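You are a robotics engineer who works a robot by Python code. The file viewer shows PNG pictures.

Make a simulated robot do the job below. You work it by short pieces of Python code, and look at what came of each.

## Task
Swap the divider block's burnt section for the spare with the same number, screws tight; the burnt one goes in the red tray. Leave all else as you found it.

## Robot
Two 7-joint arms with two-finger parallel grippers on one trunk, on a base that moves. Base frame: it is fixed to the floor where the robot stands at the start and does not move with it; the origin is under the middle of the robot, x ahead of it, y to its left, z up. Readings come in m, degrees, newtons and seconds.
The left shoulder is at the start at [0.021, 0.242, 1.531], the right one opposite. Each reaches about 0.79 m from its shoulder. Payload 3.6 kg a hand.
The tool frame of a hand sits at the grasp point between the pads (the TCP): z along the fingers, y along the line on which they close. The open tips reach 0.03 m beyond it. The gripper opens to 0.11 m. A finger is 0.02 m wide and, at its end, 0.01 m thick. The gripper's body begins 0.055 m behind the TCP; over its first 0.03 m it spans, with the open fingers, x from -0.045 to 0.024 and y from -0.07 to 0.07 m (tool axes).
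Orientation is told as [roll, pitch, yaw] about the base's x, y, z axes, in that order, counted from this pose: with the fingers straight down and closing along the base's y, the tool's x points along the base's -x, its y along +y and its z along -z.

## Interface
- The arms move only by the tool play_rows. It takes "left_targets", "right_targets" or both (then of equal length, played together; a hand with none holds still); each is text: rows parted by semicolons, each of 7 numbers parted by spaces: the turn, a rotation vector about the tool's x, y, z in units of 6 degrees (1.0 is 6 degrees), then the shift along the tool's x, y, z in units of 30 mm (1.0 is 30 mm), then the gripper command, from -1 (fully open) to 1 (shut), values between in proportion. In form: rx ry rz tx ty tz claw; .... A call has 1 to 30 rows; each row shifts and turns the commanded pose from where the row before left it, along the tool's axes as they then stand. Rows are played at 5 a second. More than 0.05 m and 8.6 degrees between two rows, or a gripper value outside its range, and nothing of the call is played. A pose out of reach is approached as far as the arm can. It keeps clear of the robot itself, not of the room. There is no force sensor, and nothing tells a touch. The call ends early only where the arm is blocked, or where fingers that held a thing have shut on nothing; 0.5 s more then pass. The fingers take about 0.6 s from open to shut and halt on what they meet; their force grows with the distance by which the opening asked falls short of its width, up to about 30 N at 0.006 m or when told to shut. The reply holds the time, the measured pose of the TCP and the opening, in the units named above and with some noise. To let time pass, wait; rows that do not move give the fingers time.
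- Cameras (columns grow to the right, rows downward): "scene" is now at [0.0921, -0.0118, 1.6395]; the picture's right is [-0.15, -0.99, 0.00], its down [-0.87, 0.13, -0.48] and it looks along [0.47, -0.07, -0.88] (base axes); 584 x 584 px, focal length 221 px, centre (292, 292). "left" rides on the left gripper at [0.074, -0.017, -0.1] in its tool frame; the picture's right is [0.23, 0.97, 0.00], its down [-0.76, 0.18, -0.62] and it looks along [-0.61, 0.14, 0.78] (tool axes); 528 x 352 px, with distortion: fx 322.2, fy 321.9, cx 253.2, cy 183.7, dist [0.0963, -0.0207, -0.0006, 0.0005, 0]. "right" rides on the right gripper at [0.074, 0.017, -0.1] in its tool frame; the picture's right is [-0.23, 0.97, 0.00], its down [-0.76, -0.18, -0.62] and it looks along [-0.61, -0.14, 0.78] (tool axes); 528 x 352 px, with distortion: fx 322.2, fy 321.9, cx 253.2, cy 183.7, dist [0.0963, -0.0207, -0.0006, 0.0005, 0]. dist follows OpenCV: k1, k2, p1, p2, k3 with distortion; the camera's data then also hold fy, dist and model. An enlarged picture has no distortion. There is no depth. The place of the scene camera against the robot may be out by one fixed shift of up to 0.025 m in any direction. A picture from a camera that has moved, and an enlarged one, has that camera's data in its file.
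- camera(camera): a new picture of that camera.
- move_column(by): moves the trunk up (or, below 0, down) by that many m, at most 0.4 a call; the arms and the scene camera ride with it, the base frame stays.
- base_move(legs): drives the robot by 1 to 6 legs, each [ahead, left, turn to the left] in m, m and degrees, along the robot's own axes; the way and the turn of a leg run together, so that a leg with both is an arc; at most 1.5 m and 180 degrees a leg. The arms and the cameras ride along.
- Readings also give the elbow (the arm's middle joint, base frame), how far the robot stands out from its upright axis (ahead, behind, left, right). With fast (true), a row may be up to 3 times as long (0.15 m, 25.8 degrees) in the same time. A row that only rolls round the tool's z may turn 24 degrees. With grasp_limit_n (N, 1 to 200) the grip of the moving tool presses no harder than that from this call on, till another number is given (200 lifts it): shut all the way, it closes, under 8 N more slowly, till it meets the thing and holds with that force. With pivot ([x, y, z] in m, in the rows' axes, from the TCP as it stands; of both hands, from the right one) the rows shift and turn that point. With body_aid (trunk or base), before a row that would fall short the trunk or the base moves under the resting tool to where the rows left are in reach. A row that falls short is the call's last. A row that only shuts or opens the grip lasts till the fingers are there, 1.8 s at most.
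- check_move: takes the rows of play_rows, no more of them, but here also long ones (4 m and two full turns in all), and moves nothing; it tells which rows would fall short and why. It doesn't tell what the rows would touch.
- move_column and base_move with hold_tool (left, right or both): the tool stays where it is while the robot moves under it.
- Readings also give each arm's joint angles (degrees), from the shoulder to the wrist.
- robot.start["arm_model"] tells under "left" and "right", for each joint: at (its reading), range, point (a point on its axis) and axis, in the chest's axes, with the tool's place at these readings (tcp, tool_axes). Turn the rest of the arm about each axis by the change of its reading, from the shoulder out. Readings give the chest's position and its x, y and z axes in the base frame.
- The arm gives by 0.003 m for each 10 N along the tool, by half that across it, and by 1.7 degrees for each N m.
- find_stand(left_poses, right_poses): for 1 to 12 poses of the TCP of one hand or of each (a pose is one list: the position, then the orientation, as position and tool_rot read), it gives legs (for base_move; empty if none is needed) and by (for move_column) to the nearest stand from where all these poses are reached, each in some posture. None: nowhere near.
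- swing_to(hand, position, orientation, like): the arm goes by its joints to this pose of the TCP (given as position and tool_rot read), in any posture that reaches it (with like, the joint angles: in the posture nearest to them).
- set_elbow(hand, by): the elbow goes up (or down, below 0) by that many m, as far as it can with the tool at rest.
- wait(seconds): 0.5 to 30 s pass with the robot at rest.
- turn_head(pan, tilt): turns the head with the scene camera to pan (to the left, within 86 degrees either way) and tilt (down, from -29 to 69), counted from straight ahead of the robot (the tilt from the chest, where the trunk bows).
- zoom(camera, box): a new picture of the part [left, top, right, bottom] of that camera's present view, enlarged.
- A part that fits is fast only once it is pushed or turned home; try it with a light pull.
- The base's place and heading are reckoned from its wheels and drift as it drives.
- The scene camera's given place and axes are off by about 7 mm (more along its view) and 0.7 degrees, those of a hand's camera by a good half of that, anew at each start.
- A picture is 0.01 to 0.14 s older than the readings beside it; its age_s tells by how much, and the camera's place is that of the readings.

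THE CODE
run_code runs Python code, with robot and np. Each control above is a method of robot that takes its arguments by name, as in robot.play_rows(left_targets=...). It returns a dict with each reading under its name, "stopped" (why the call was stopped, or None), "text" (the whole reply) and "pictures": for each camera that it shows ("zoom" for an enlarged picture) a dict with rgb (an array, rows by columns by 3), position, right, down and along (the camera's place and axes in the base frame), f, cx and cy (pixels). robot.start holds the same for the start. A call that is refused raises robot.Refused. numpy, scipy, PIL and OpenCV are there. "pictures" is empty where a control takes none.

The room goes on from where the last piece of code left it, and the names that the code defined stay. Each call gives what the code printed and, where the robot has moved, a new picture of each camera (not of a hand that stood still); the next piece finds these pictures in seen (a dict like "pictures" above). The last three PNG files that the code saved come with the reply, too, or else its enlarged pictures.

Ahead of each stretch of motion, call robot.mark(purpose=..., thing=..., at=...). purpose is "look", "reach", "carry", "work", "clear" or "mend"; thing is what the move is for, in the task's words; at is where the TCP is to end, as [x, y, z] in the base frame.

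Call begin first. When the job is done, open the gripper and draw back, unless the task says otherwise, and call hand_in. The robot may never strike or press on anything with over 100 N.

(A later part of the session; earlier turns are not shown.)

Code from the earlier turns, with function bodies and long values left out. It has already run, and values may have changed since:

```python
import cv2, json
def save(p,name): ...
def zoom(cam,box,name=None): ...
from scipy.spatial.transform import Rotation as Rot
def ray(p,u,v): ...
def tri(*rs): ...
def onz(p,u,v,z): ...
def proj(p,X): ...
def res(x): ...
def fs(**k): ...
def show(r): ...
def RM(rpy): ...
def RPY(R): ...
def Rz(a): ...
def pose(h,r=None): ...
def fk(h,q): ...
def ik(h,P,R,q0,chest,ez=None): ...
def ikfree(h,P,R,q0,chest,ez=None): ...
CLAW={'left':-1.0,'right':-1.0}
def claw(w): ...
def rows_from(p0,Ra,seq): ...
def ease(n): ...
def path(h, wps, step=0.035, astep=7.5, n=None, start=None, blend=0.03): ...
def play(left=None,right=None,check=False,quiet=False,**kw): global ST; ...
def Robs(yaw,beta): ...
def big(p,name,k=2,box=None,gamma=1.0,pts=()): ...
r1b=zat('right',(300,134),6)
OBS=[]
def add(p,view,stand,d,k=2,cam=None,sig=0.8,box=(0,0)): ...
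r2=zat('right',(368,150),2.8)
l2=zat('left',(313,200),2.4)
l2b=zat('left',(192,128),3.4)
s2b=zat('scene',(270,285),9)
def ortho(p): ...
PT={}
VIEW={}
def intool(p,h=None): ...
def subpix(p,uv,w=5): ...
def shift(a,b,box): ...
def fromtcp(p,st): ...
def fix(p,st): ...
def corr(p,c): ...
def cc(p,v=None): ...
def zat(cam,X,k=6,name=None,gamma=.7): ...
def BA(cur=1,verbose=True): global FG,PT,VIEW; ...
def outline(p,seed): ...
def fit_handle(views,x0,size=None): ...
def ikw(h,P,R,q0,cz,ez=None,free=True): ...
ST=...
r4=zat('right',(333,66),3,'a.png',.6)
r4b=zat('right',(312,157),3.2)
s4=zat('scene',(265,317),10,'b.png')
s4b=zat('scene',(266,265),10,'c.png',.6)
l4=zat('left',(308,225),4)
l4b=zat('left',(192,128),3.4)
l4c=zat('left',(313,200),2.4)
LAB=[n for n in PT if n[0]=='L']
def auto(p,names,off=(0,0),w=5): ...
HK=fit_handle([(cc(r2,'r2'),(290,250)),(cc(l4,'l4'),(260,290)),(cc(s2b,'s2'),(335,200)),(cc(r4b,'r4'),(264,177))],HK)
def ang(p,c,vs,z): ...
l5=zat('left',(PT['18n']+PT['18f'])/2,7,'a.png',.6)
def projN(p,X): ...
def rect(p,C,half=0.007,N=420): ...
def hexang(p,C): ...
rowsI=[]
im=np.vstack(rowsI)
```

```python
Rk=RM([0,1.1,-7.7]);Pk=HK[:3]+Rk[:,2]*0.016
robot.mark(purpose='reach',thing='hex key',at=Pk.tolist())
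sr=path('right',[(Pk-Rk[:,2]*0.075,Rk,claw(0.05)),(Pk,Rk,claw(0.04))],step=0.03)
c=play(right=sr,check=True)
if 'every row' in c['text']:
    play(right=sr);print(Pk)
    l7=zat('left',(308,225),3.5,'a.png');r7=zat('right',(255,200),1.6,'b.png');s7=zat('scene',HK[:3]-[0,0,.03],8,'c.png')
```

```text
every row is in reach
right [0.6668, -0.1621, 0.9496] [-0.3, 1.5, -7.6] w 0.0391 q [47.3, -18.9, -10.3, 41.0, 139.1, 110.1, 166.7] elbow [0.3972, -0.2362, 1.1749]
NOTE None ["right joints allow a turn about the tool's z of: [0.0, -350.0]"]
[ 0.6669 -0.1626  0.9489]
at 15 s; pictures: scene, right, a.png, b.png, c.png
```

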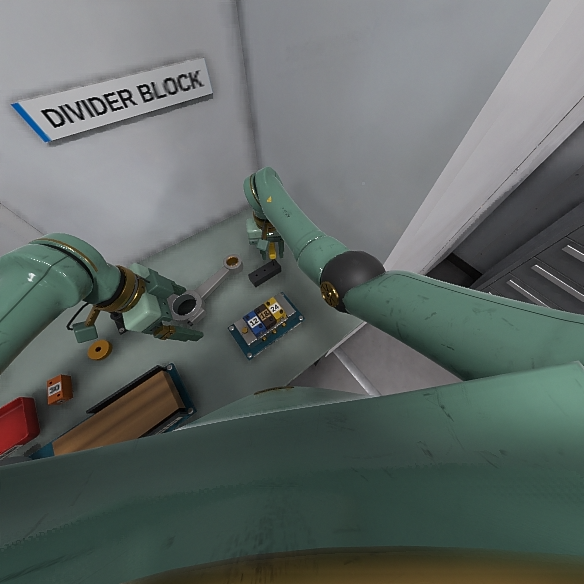

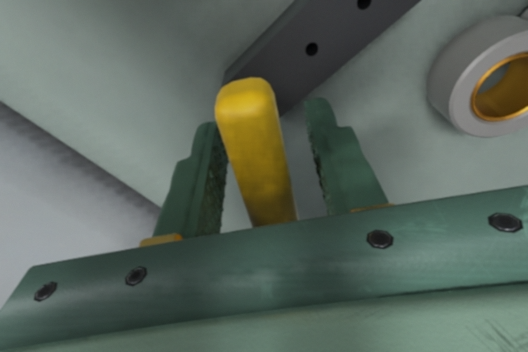

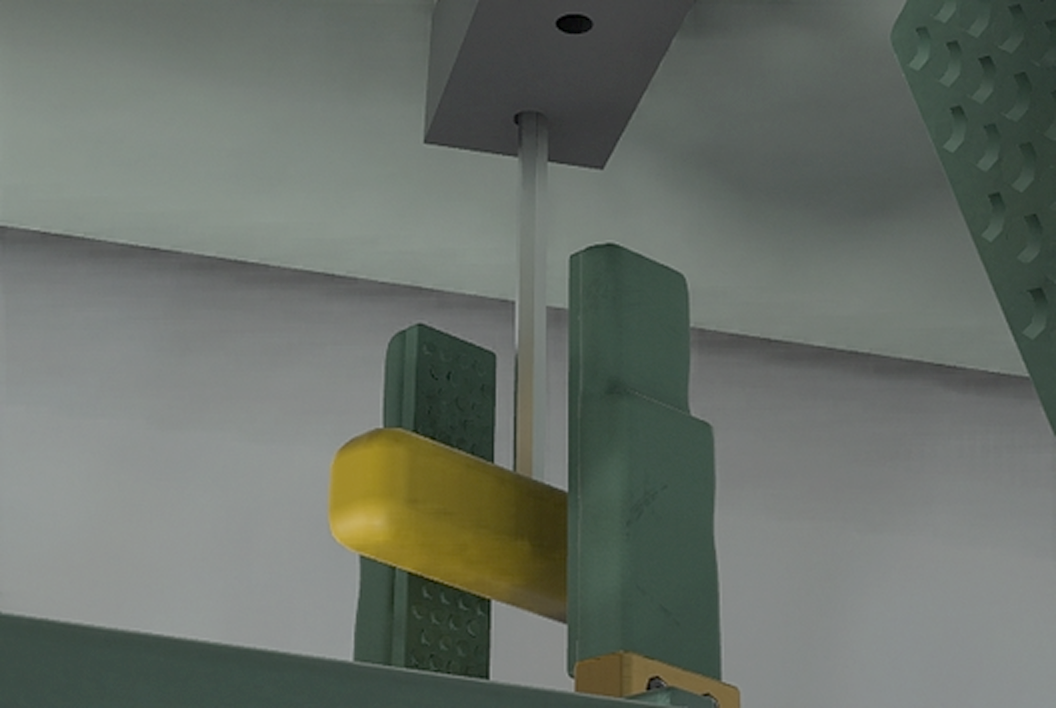

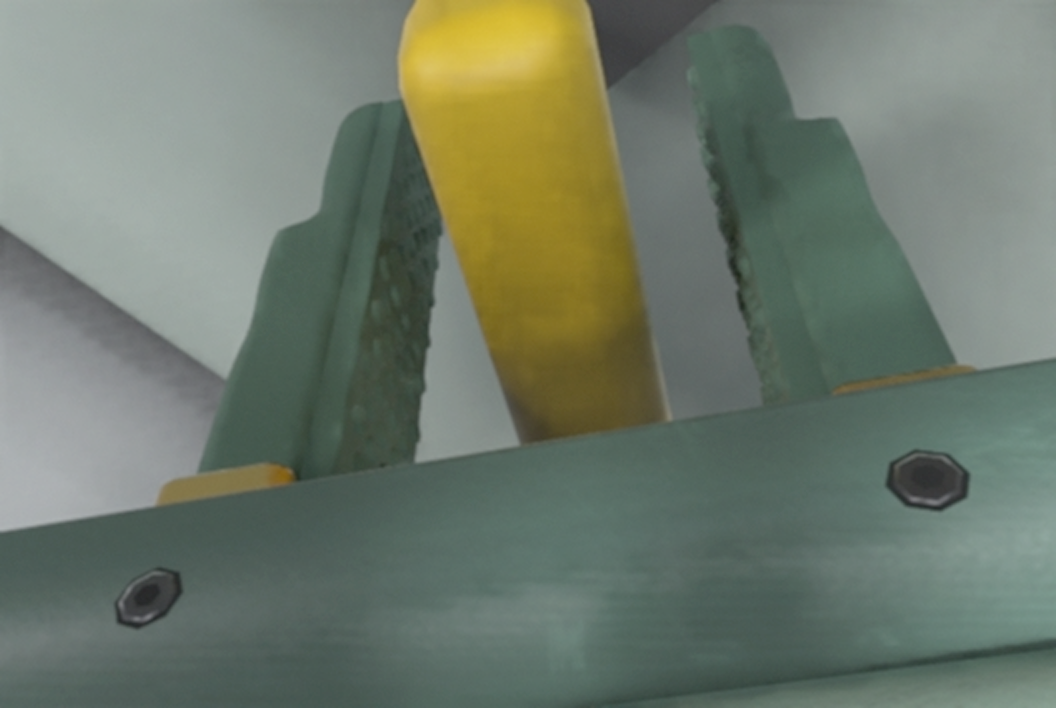

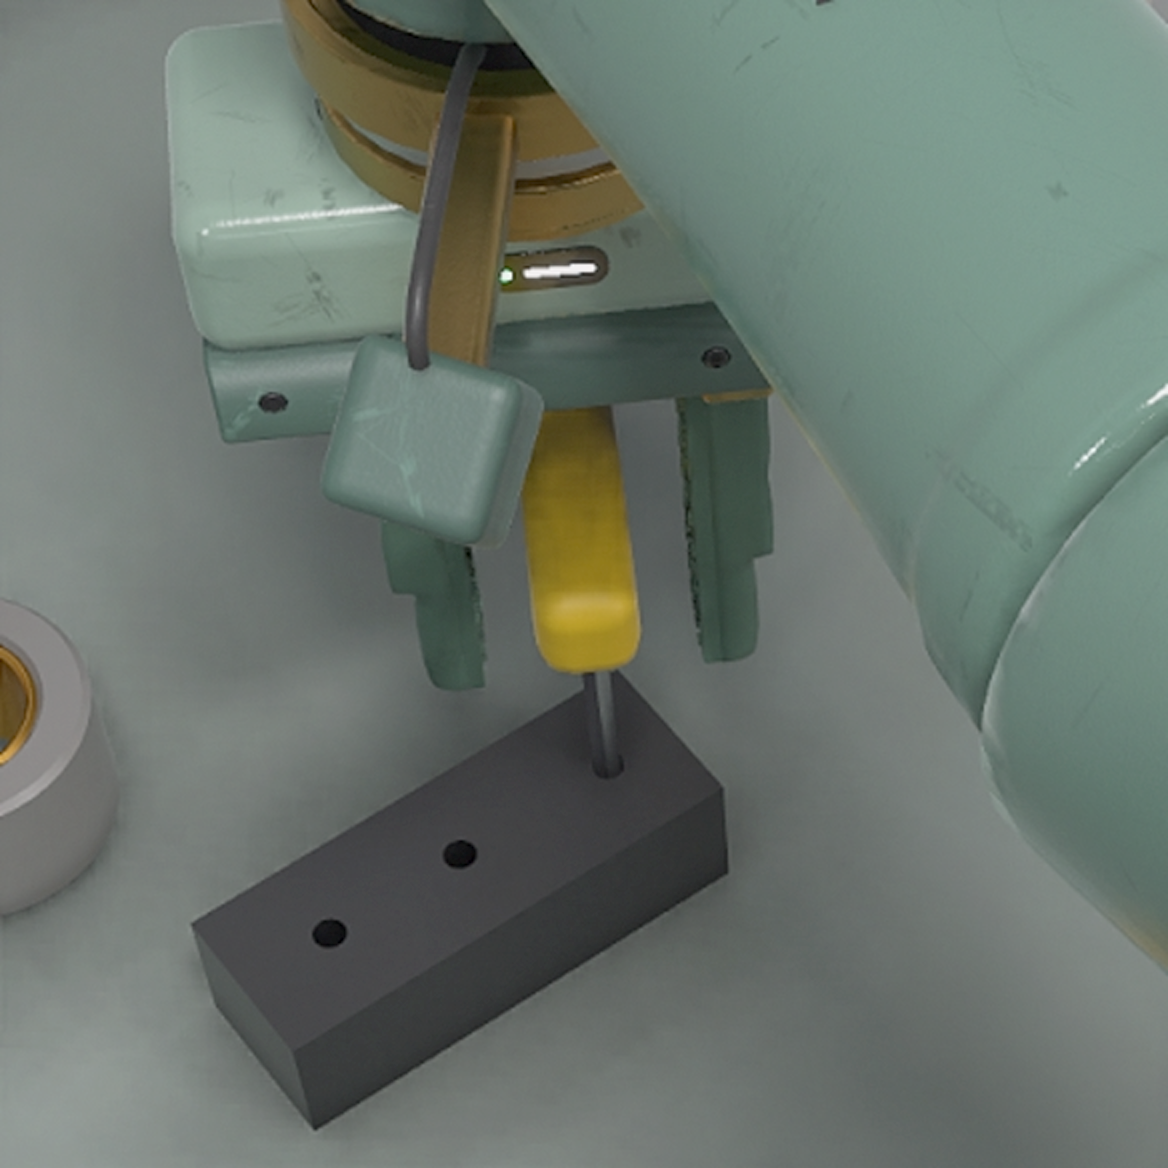

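```python
CMD={'right':(np.array([0.6667,-0.1623,0.9497]),RM([-0.25,1.4,-7.65])),'left':pose('left')}
_path=path
def path(h,wps,**k):
    k.setdefault('start',CMD[h]);return _path(h,wps,**k)
def play(left=None,right=None,check=False,quiet=False,**kw):
    global ST
    a={};S={h:list(s) for h,s in (('left',left),('right',right)) if s is not None};n=max(len(s) for s in S.values())
    for h,s in S.items():
        s+= [s[-1]]*(n-len(s));a[h+'_targets']='; '.join(rows_from(*CMD[h],s))
    if check:
        r=robot.check_move(**a);print(r['text']);return 'every row' in r['text']
    r=robot.play_rows(**a,**kw);ST=r
    ex=[l for l in r['text'].split('\n') if not any(l.startswith(k) for k in ('time_s','left_','right_','trunk travel','robot x','stands out','chest ','head pan')) and 'joints allow' not in l]
    for h,s in S.items():
        CLAW[h]=float(s[-1][2]);CMD[h]=(np.array(s[-1][0]),s[-1][1]);P,R=pose(h)
        if not quiet: print(h,r[h+'_position'],r[h+'_tool_rot'],'lag mm',((P-CMD[h][0])*1000).round(1),'deg',Rot.from_matrix(R@CMD[h][1].T).as_rotvec(degrees=True).round(1),'w',r[h+'_grip_width'],'q',r[h+'_joint angles'],'elbow',r[h+'_elbow'])
        if r['stopped'] or ex: CMD[h]=pose(h)
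    if r['stopped'] or ex: print('NOTE',r['stopped'],ex);return False
    return True
def grip(h,c,**k): return play(**{h:[(CMD[h][0],CMD[h][1],c)]},**k)
robot.mark(purpose='reach',thing='hex key',at=Pk.tolist())
grip('right',1.0);KEYHOME=(CMD['right'],pose('right'))
T=PT['18n']+[0,0,0.108]
robot.mark(purpose='carry',thing='hex key',at=T.tolist())
P0,Ra=CMD['right']
sr=path('right',[(P0-Ra[:,2]*0.035,None,None)],n=3)
sr+=path('right',[(P0+[0,0,0.085],RM([0,0,-3]),None),(T+[0.03,0,0.01],RM([0,0,18]),None),(T,RM([0,0,21]),None)],start=sr[-1][:2],step=0.03)
sl=path('left',[([0.468,0.09,1.03],Robs(-80,25),None)],n=5)
if play(left=sl,right=sr,check=True):
    play(left=sl,right=sr)
    l8=zat('left',PT['18n']+[0.012,0,.008],4,'a.png');r8=zat('right',PT['18n']+[.01,0.005,0],3,'b.png');s8=zat('scene',PT['18n']+[.01,0.005,.005],12,'c.png')
```

```text
right [0.6664, -0.162, 0.9494] [-0.3, 1.4, -7.7] lag mm [-0.3  0.3 -0.3] deg [-0.  0. -0.] w 0.0175 q [47.2, -18.9, -10.4, 41.2, 139.0, 110.2, 166.6] elbow [0.3915, -0.2372, 1.1721]
every row is in reach
left [0.4669, 0.0886, 1.0315] [-0.2, -24.9, -80.0] lag mm [-1.1 -1.4  1.5] deg [ 0.1  0.2 -0.1] w 0.1099 q [7.4, 52.1, -27.8, 133.7, 87.8, -95.4, 5.5] elbow [0.2769, 0.3934, 1.1614]
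right [0.4706, -0.1152, 1.0345] [0.1, -0.4, 20.7] lag mm [-1.6 -1.  -0.8] deg [ 0.2 -0.3 -0.3] w 0.0175 q [35.5, 5.8, -57.3, 108.7, 140.0, 165.0, 147.8] elbow [0.3365, -0.3473, 1.1066]
at 19 s; pictures: scene, right, left, a.png, b.png, c.png
```

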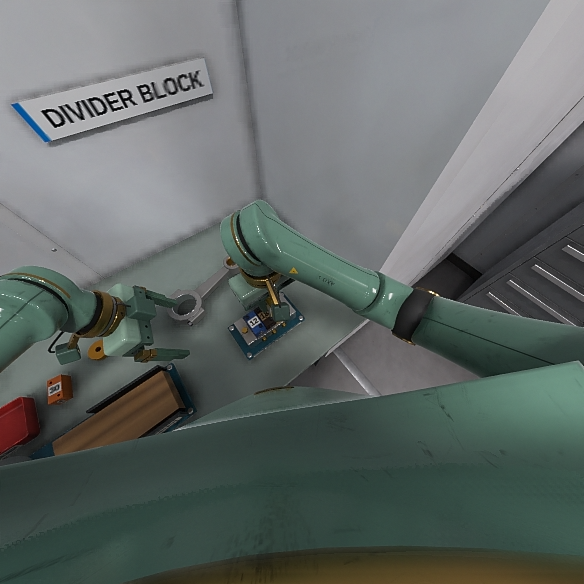

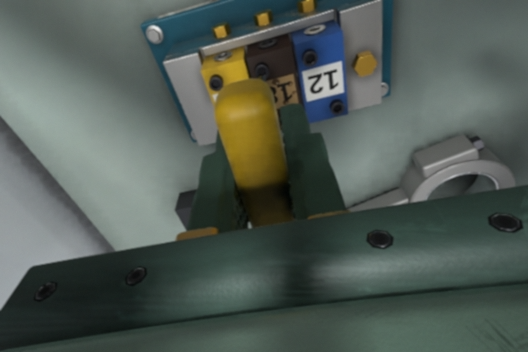

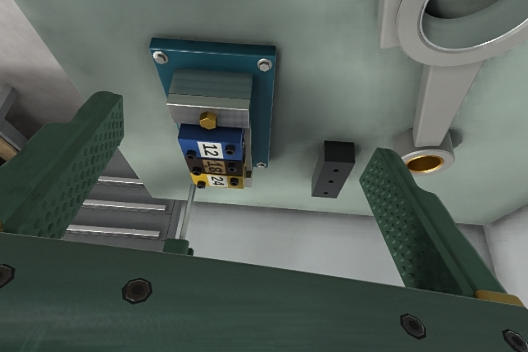

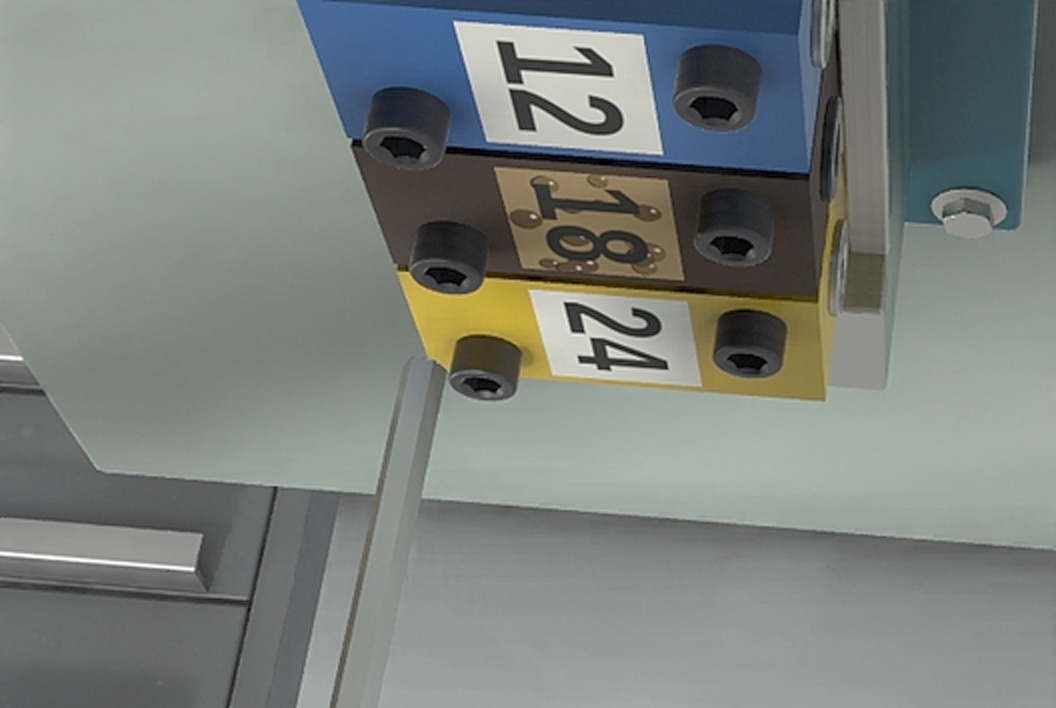

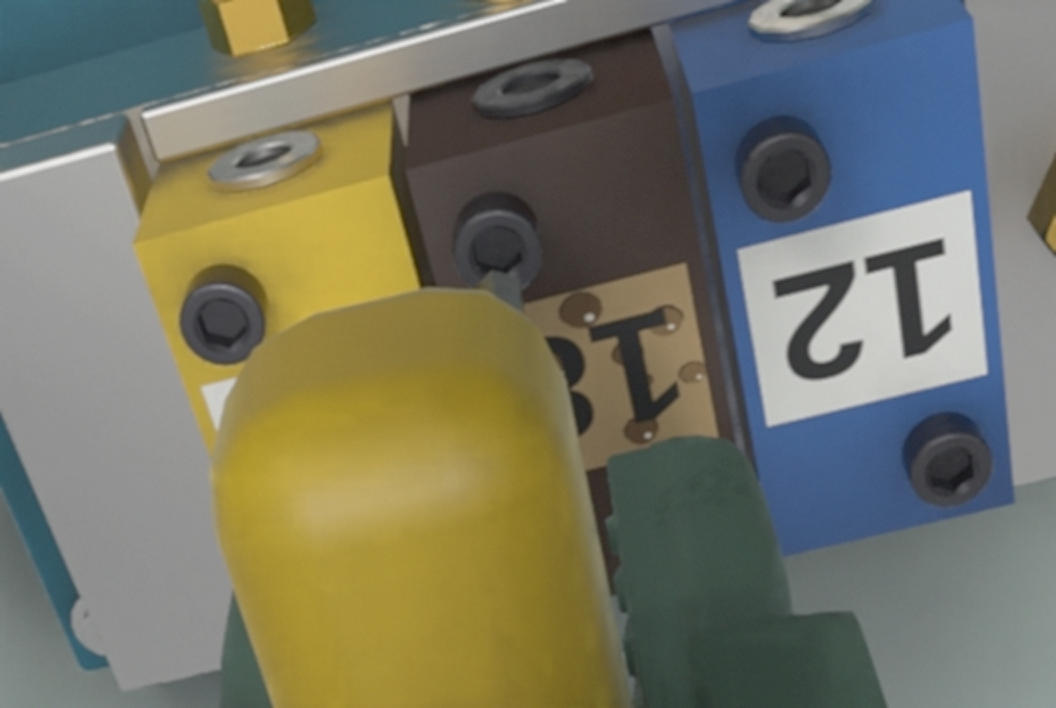

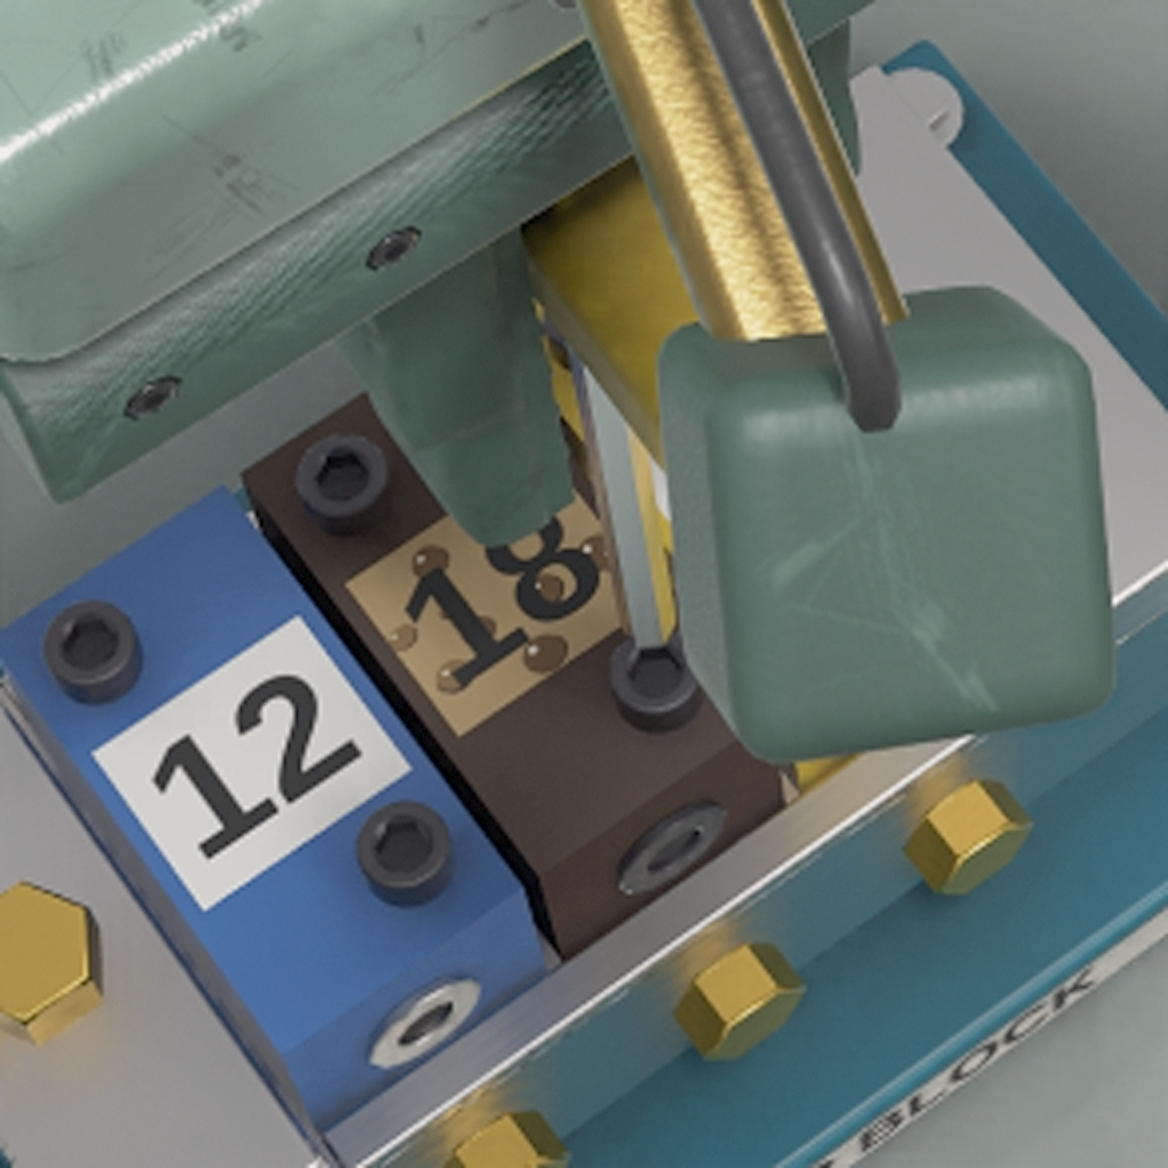

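```python
add(l8,'l8',1,{'L12NL':(453,21),'L12FL':(642,34),'L12FR':(663,155),'L12NR':(486,142),'L18NL':(494,167),'L18FL':(667,179),'L18FR':(685,281),'L18NR':(522,269),'L24NL':(529,289),'L24FL':(688,301),'L24FR':(703,387),'L24NR':(553,375),'12n':(403,147),'12f':(714,109),'18n':(446,272),'18f':(733,246),'24n':(483,383),'24f':(749,360),'bRF':(966,224),'24FR':(826,401),'18FL':(810,178),'18FR':(817,297),'12FR':(809,173)})
add(r8,'r8',1,{'L12NL':(971,191),'L12FL':(988,374),'L12FR':(767,427),'L12NR':(737,249),'L18NL':(686,263),'12n':(785,177),'12f':(948,466),'18n':(498,249),'24n':(221,323),'12FL':(1015,501)})
add(s8,'s8',1,{'L12NL':(204,912),'L12FL':(92,754),'L12FR':(299,615),'L12NR':(413,770),'L18NL':(461,738),'L18FL':(346,585),'12n':(403,843),'12f':(88,642),'18n':(655,675),'18f':(341,475),'12FR':(222,485),'18FL':(241,475)},sig=1.4)
BA(verbose=False);print({v:(VIEW[v]*1000).round(2) for v in ('l8','r8','s8')})
tip,e=tri(ray(cc(l8,'l8'),426/2,366/2),ray(cc(r8,'r8'),501/2,289/2),ray(cc(s8,'s8'),645/2,626/2))
P,R=pose('right');print('tip',tip,e,'rel socket',(tip-PT['18n'])*1000,'in tool',R.T@(tip-P)*1000)
def plane(p,a,b):
    o,d1=ray(p,a[0]/2,a[1]/2);o,d2=ray(p,b[0]/2,b[1]/2);n=np.cross(d1,d2);return o,n/np.linalg.norm(n)
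def line(pl,z):
    A=np.array([n[:2] for o,n in pl]);b=np.array([n@o-n[2]*z for o,n in pl]);return np.append(np.linalg.lstsq(A,b,rcond=None)[0],z)
pl=[plane(cc(l8,'l8'),(422.5,380),(355,700)),plane(cc(s8,'s8'),(645,630),(606,440))]
print(line(pl,.94),line(pl,.98))
```

```text
scene [ 7.91  4.25 18.73 -0.66 11.66  7.16] sd [1.5 1.4 1.8 2.1 2.4 1.7]
left [ 0.29 -2.93  2.1  -0.19  0.04  5.1 ] sd [0.3 0.6 0.9 1.4 1.6 1.1]
right [-4.34  4.08 -5.57 -0.95 -6.7  -0.03] sd [0.4 0.6 0.9 1.7 2.1 1. ]
rms 0.5319806428934509 FG [0.0098 0.056  0.0301] [-0.5 -0.5  0.2 -0.5 -0.1  0.5  0.4  1.1  0.3  0.2 -0.2 -1.  -0.1 -0.  -0.2  0.5] stands [ 2.3184 -0.0003  2.1733 -0.      0.     -0.    ] bad [('L12FR', 'l1', array([-2.7, -0.4]))]
18FL [ 0.5088 -0.0756  0.9212] [0.3 0.3 0.8]
18FR [ 0.5199 -0.1032  0.9219] [0.4 0.3 0.8]
18n [ 0.472  -0.1142  0.9272] [0.4 0.3 0.8]
18f [ 0.503  -0.0865  0.9273] [0.3 0.3 0.8]
HbNL [ 0.6164 -0.0915  0.8495] [0.5 0.4 0.9]
h1 [ 0.6405 -0.1032  0.8794] [0.5 0.4 0.9]
h2 [ 0.6519 -0.1311  0.8795] [0.6 0.5 0.9]
h3 [ 0.6653 -0.1636  0.8794] [0.6 0.5 0.9]
{'l8': array([ 0.04, -0.14, -0.07,  0.1 ,  0.35,  0.02]), 'r8': array([ 0.09,  0.2 , -0.12, -0.33,  0.44, -0.37]), 's8': array([-0.15,  0.06,  0.11, -0.07, -0.14,  0.04])}
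tip [ 0.4715 -0.1141  0.9408] [0.00029072268198543534, 0.0004966867459419009, 0.00021397479625435235] rel socket [-0.4653  0.0375 13.6072] in tool [-0.5773  0.4984 93.6778]
[ 0.4717 -0.114   0.94  ] [ 0.4713 -0.114   0.98  ]
at 19 s; pictures: none, as the robot has not moved
```

```python
K=np.array([-0.0003,0.0003,0.0938])
def tipcmd(): return CMD['right'][0]+CMD['right'][1]@K
def keypose(tip,R,c=1.0): return (np.array(tip)-R@K,R,c)
def marks(p,name,pts,k=2,gamma=.7,v=None):
    return big(p,name,k,gamma=gamma,pts=[proj(p if 'reg' in p else cc(p,v),X) for X in pts])
robot.mark(purpose='work',thing='near screw of the burnt section',at=(PT['18n']+[0,0,.0905]).tolist())
t=tipcmd()+[0.0004,0,-0.012];Rn=Rot.from_rotvec([-0.1,0.35,0.2],degrees=True).as_matrix()@CMD['right'][1]
play(right=path('right',[keypose(t,Rn)],n=3))
l9=zat('left',PT['18n']+[0.003,0,.004],7,'a.png');r9=zat('right',PT['18n'],6,'b.png',.55);s9=zat('scene',PT['18n']+[.0,0.005,.005],20,'c.png')
```

```text
right [0.4729, -0.1144, 1.0215] [0.1, 0.3, 20.9] lag mm [-0.2 -0.4 -1.8] deg [ 0.1 -0.  -0.3] w 0.0175 q [33.9, 5.3, -56.9, 106.6, 141.9, 160.8, 149.8] elbow [0.3317, -0.3424, 1.1023]
at 20 s; pictures: scene, right, a.png, b.png, c.png
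```

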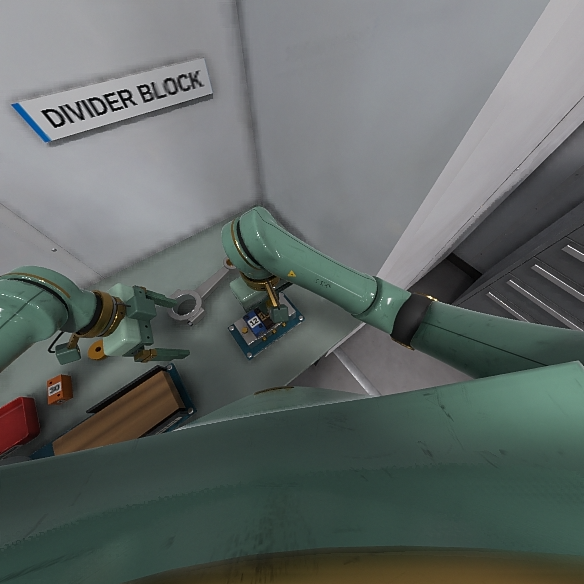

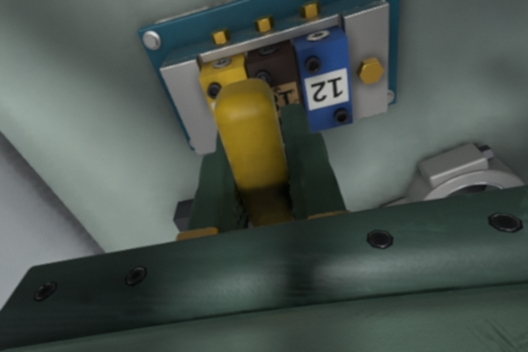

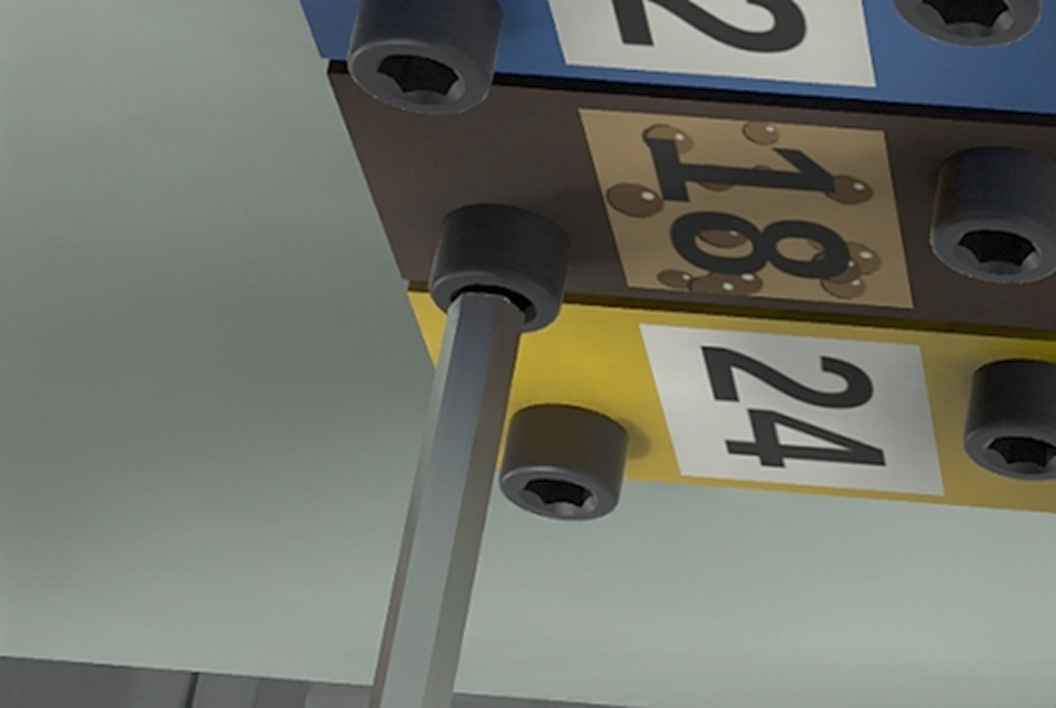

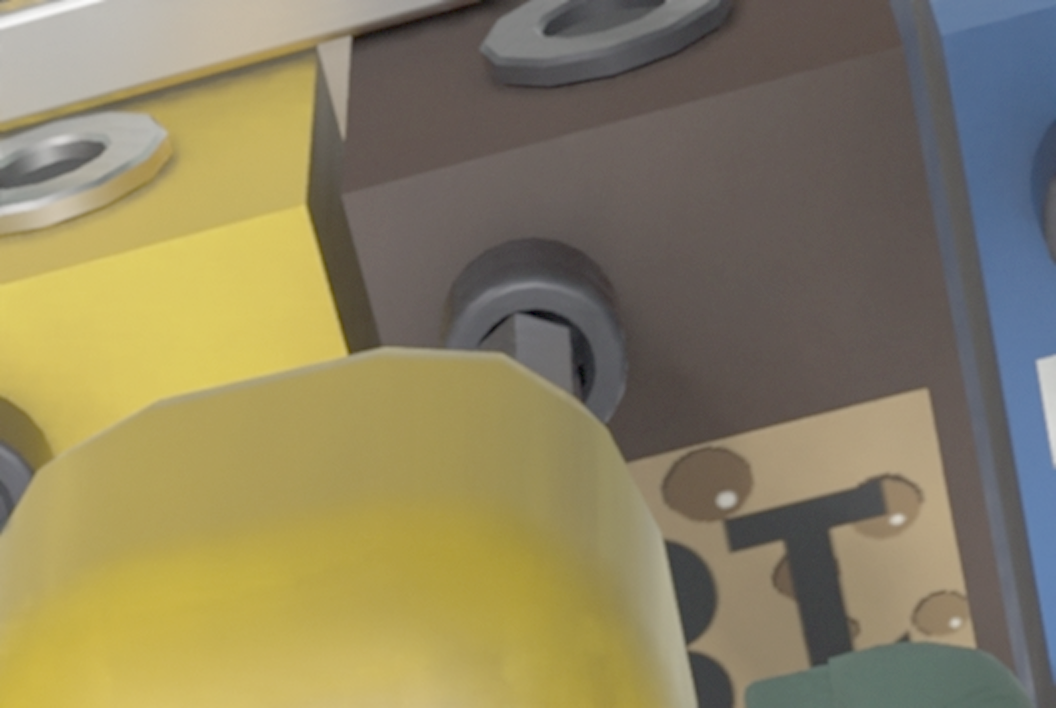

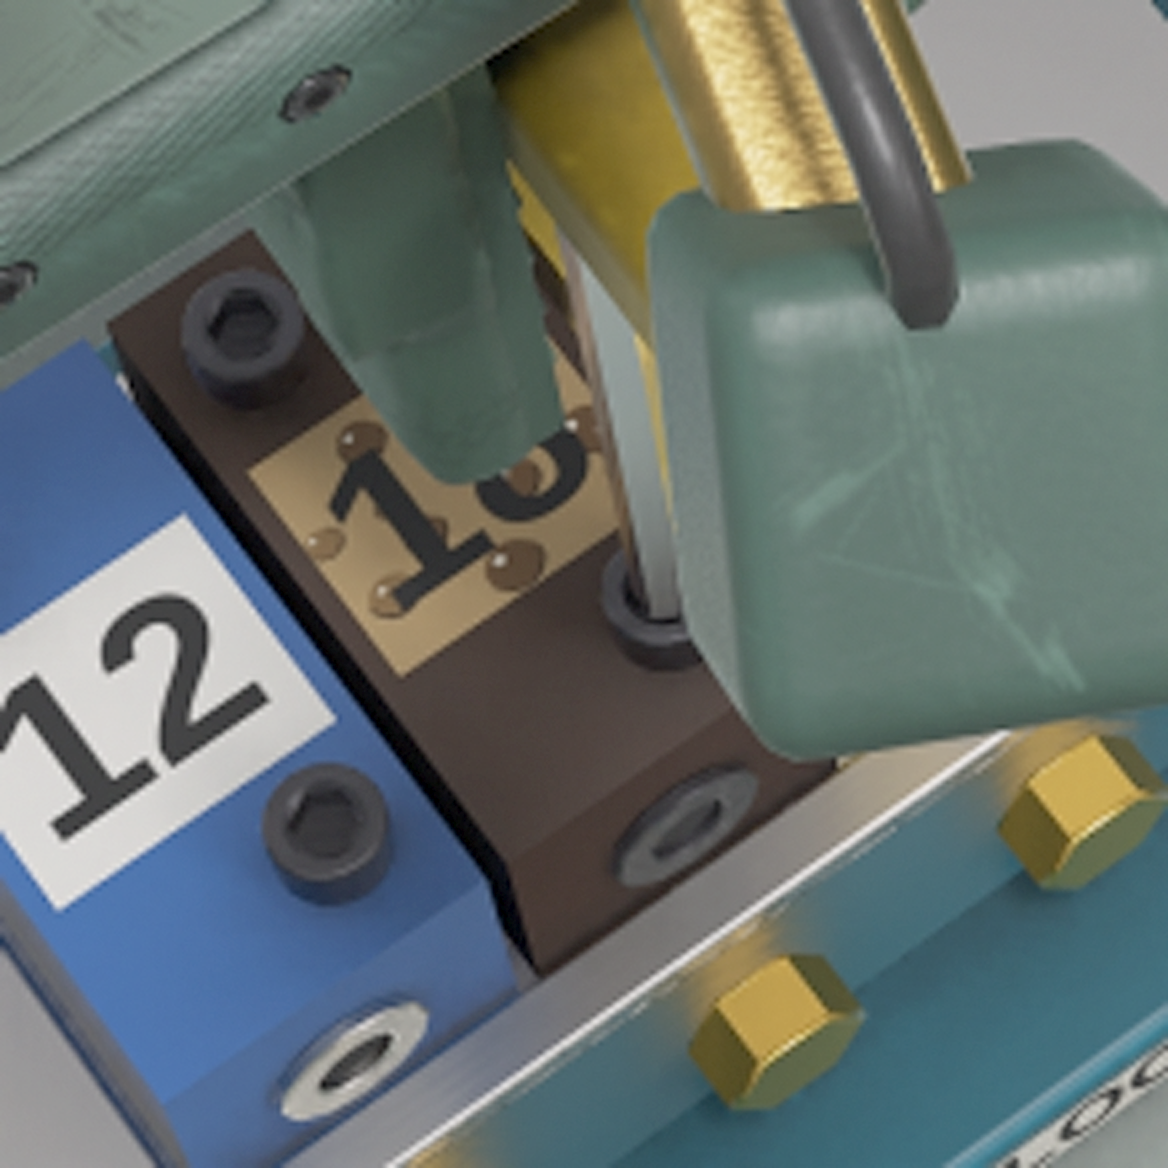

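```python
NV=Rz(22.3)@[1,0,0];TV=Rz(22.3)@[0,1,0];UP=np.array([0,0,1.])
t=tipcmd()+0.0004*NV+0.0005*TV;Rn=Rz(0.2)@CMD['right'][1]
play(right=[keypose(t-UP*d,Rn) for d in (0,0.001,0.0025,0.0042)])
def trio(X,name='a.png',kl=7,kr=6,ks=20,cams=('left','right','scene'),g=.6):
    Z={c:zat(c,X,{'left':kl,'right':kr,'scene':ks}[c]) for c in cams}
    ims=[big(Z[c],None,1,gamma=g) if c!='scene' else big(Z[c],None,1,box=(28,115,556,469),gamma=g) for c in cams]
    h=min(i.shape[0] for i in ims);save(np.hstack([i[:h] for i in ims]),name);return Z
Z=trio(PT['18n']);big(Z['left'],'b.png',gamma=.6)
P,R=pose('right');print('tip-socket',(P+R@K-PT['18n'])*1000)
```

```text
right [0.4722, -0.1135, 1.019] [0.0, 0.3, 21.3] lag mm [-1.1 -0.1 -0.1] deg [-0.  -0.1 -0.1] w 0.0175 q [33.2, 5.0, -56.6, 106.2, 141.6, 159.9, 149.3] elbow [0.3262, -0.3413, 1.1044]
tip-socket [-0.0702  0.8931 -2.0226]
at 21 s; pictures: scene, right, a.png, b.png
```

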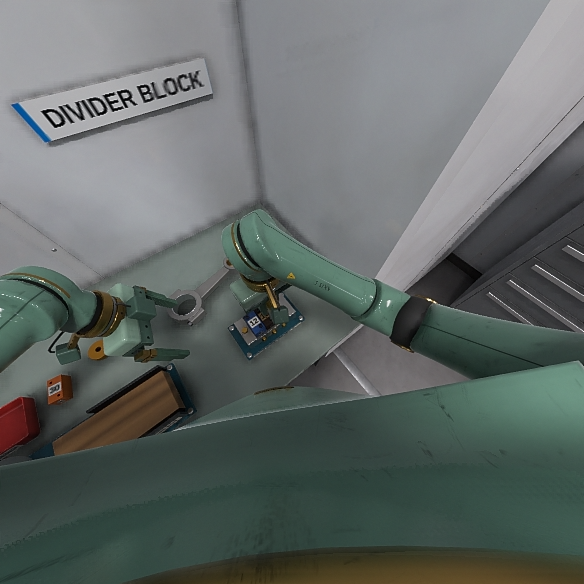

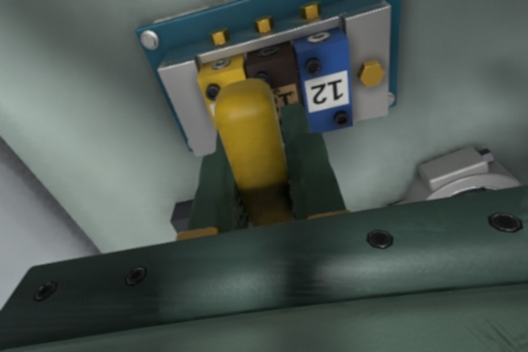

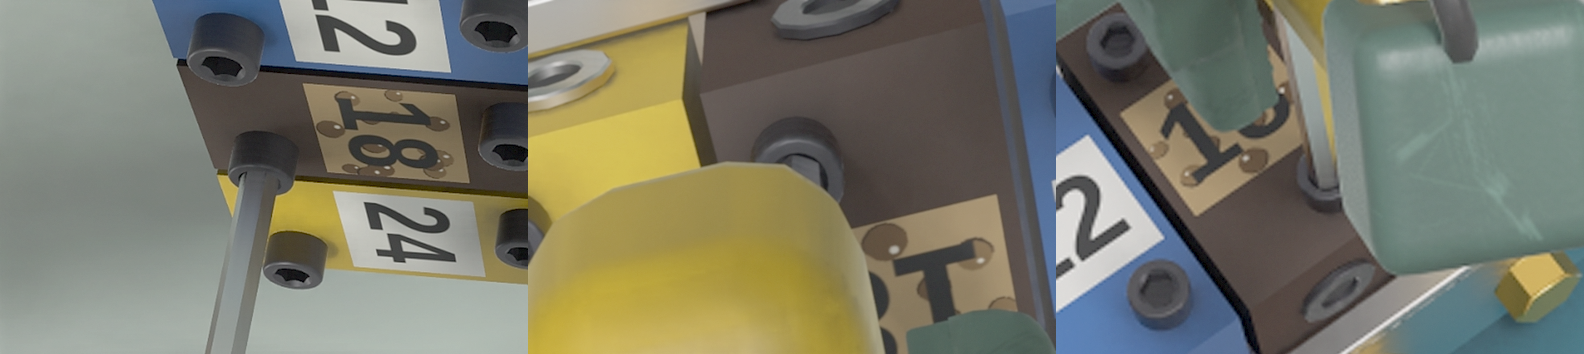

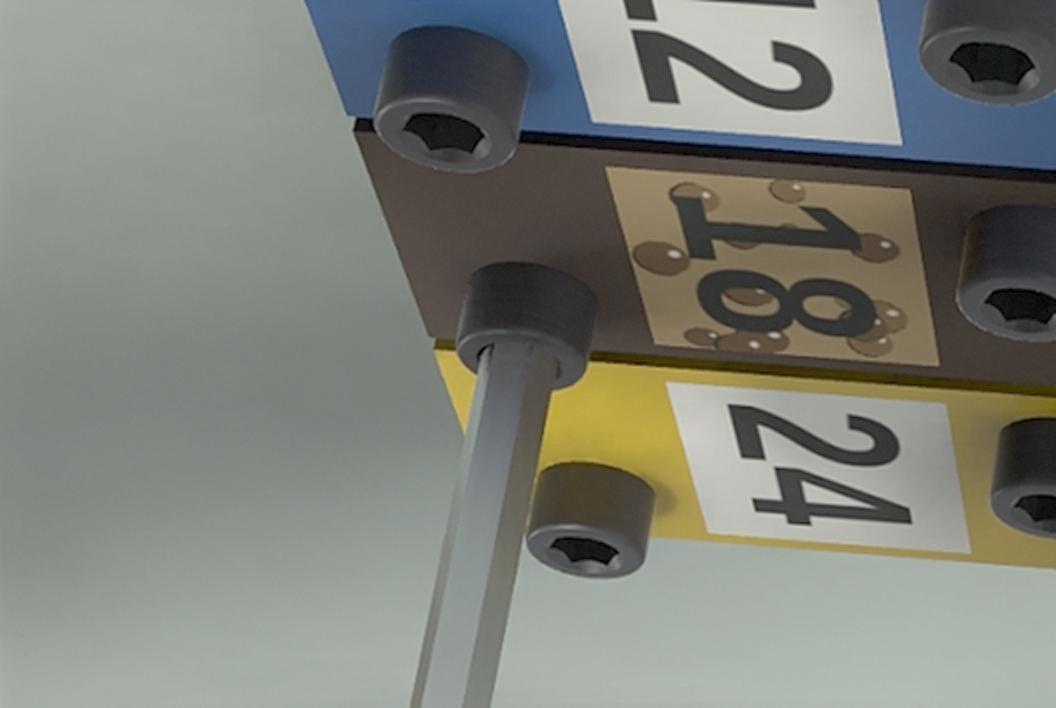

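```python
def roll(start,angs,c=1.0):
    P,R=start[:2];out=[]
    for a in angs:
        R=R@Rz(-a);out.append((P,R,c))   # +a = anticlockwise seen from above
    return out
s0=keypose(tipcmd()-UP*0.002,CMD['right'][1])
play(right=[s0]+roll(s0,[4,6,8,10,12]))
Z=trio(PT['18n']);big(Z['left'],'b.png',gamma=.6)
P,R=pose('right');print('tip-socket',(P+R@K-PT['18n'])*1000)
```

```text
right [0.4726, -0.1132, 1.019] [0.5, 0.1, 61.3] lag mm [-0.7  0.2  1.9] deg [ 0.3  0.1 -0.1] w 0.0175 q [37.5, 7.4, -60.9, 106.2, 155.1, 151.3, 121.7] elbow [0.3434, -0.3551, 1.1137]
tip-socket [-0.2988  1.6398 -2.0165]
at 22 s; pictures: scene, right, a.png, b.png
```

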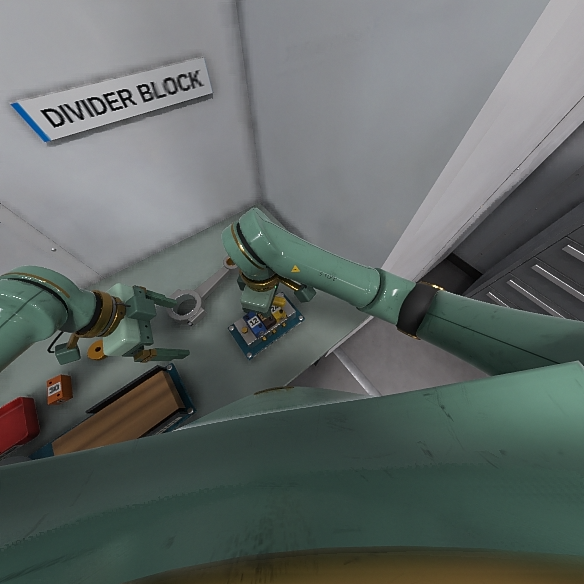

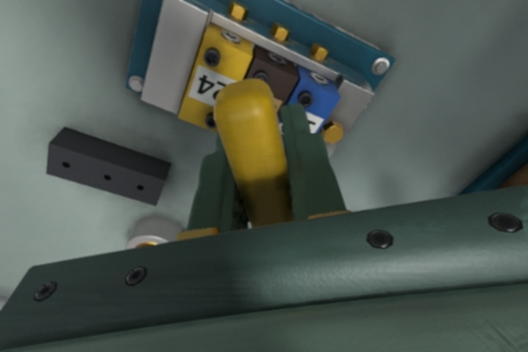

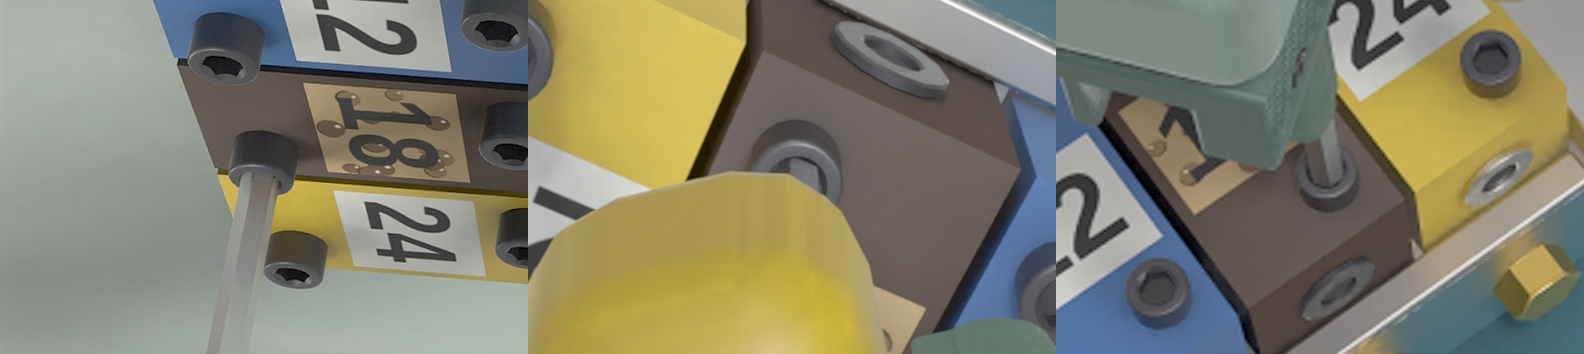

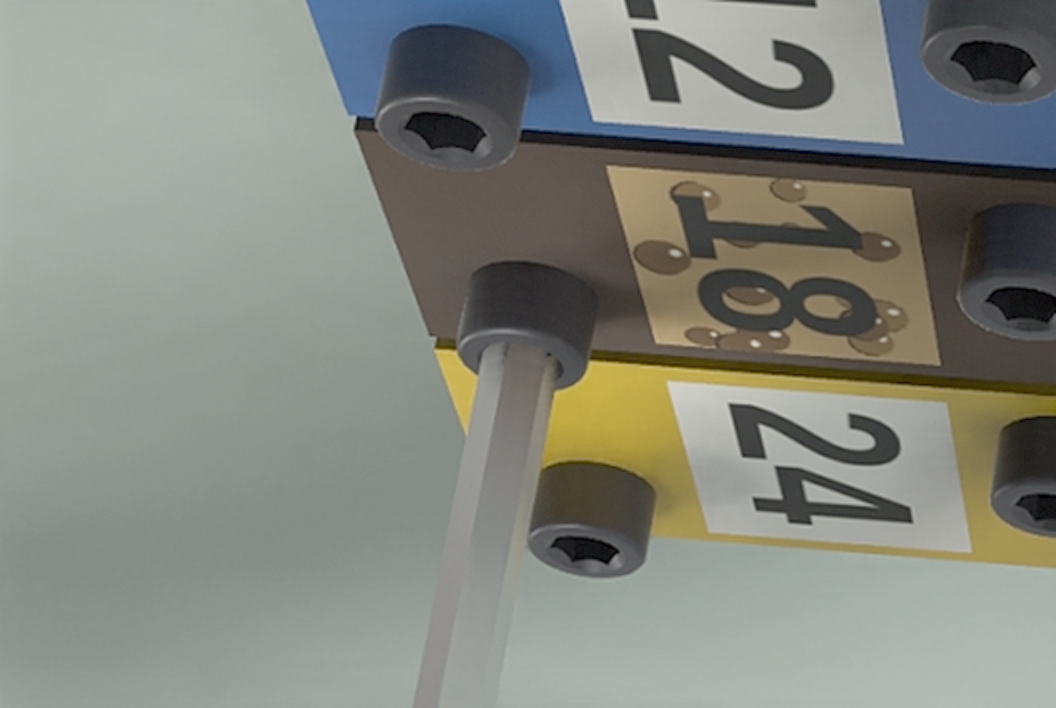

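```python
Zref=Z['left']
s0=keypose(tipcmd()+UP*0.001,CMD['right'][1]@Rz(-8))
sr=[s0]+roll(s0,[16]+[22]*11+[14])
if play(right=sr,check=True): play(right=sr)
Z=trio(PT['18n']);big(Z['left'],'b.png',gamma=.6)
P,R=pose('right');print('tip-socket',(P+R@K-PT['18n'])*1000)
```

```text
every row is in reach
right [0.4726, -0.1138, 1.0197] [0.0, 0.2, -18.8] lag mm [-0.8 -0.4  1.6] deg [ 0.2 -0.2 -0.2] w 0.0175 q [40.9, 9.2, -64.5, 106.3, 164.2, 145.0, -149.8] elbow [0.3582, -0.3629, 1.1227]
tip-socket [ 0.6876  0.6759 -1.3228]
at 25 s; pictures: scene, right, a.png, b.png
```

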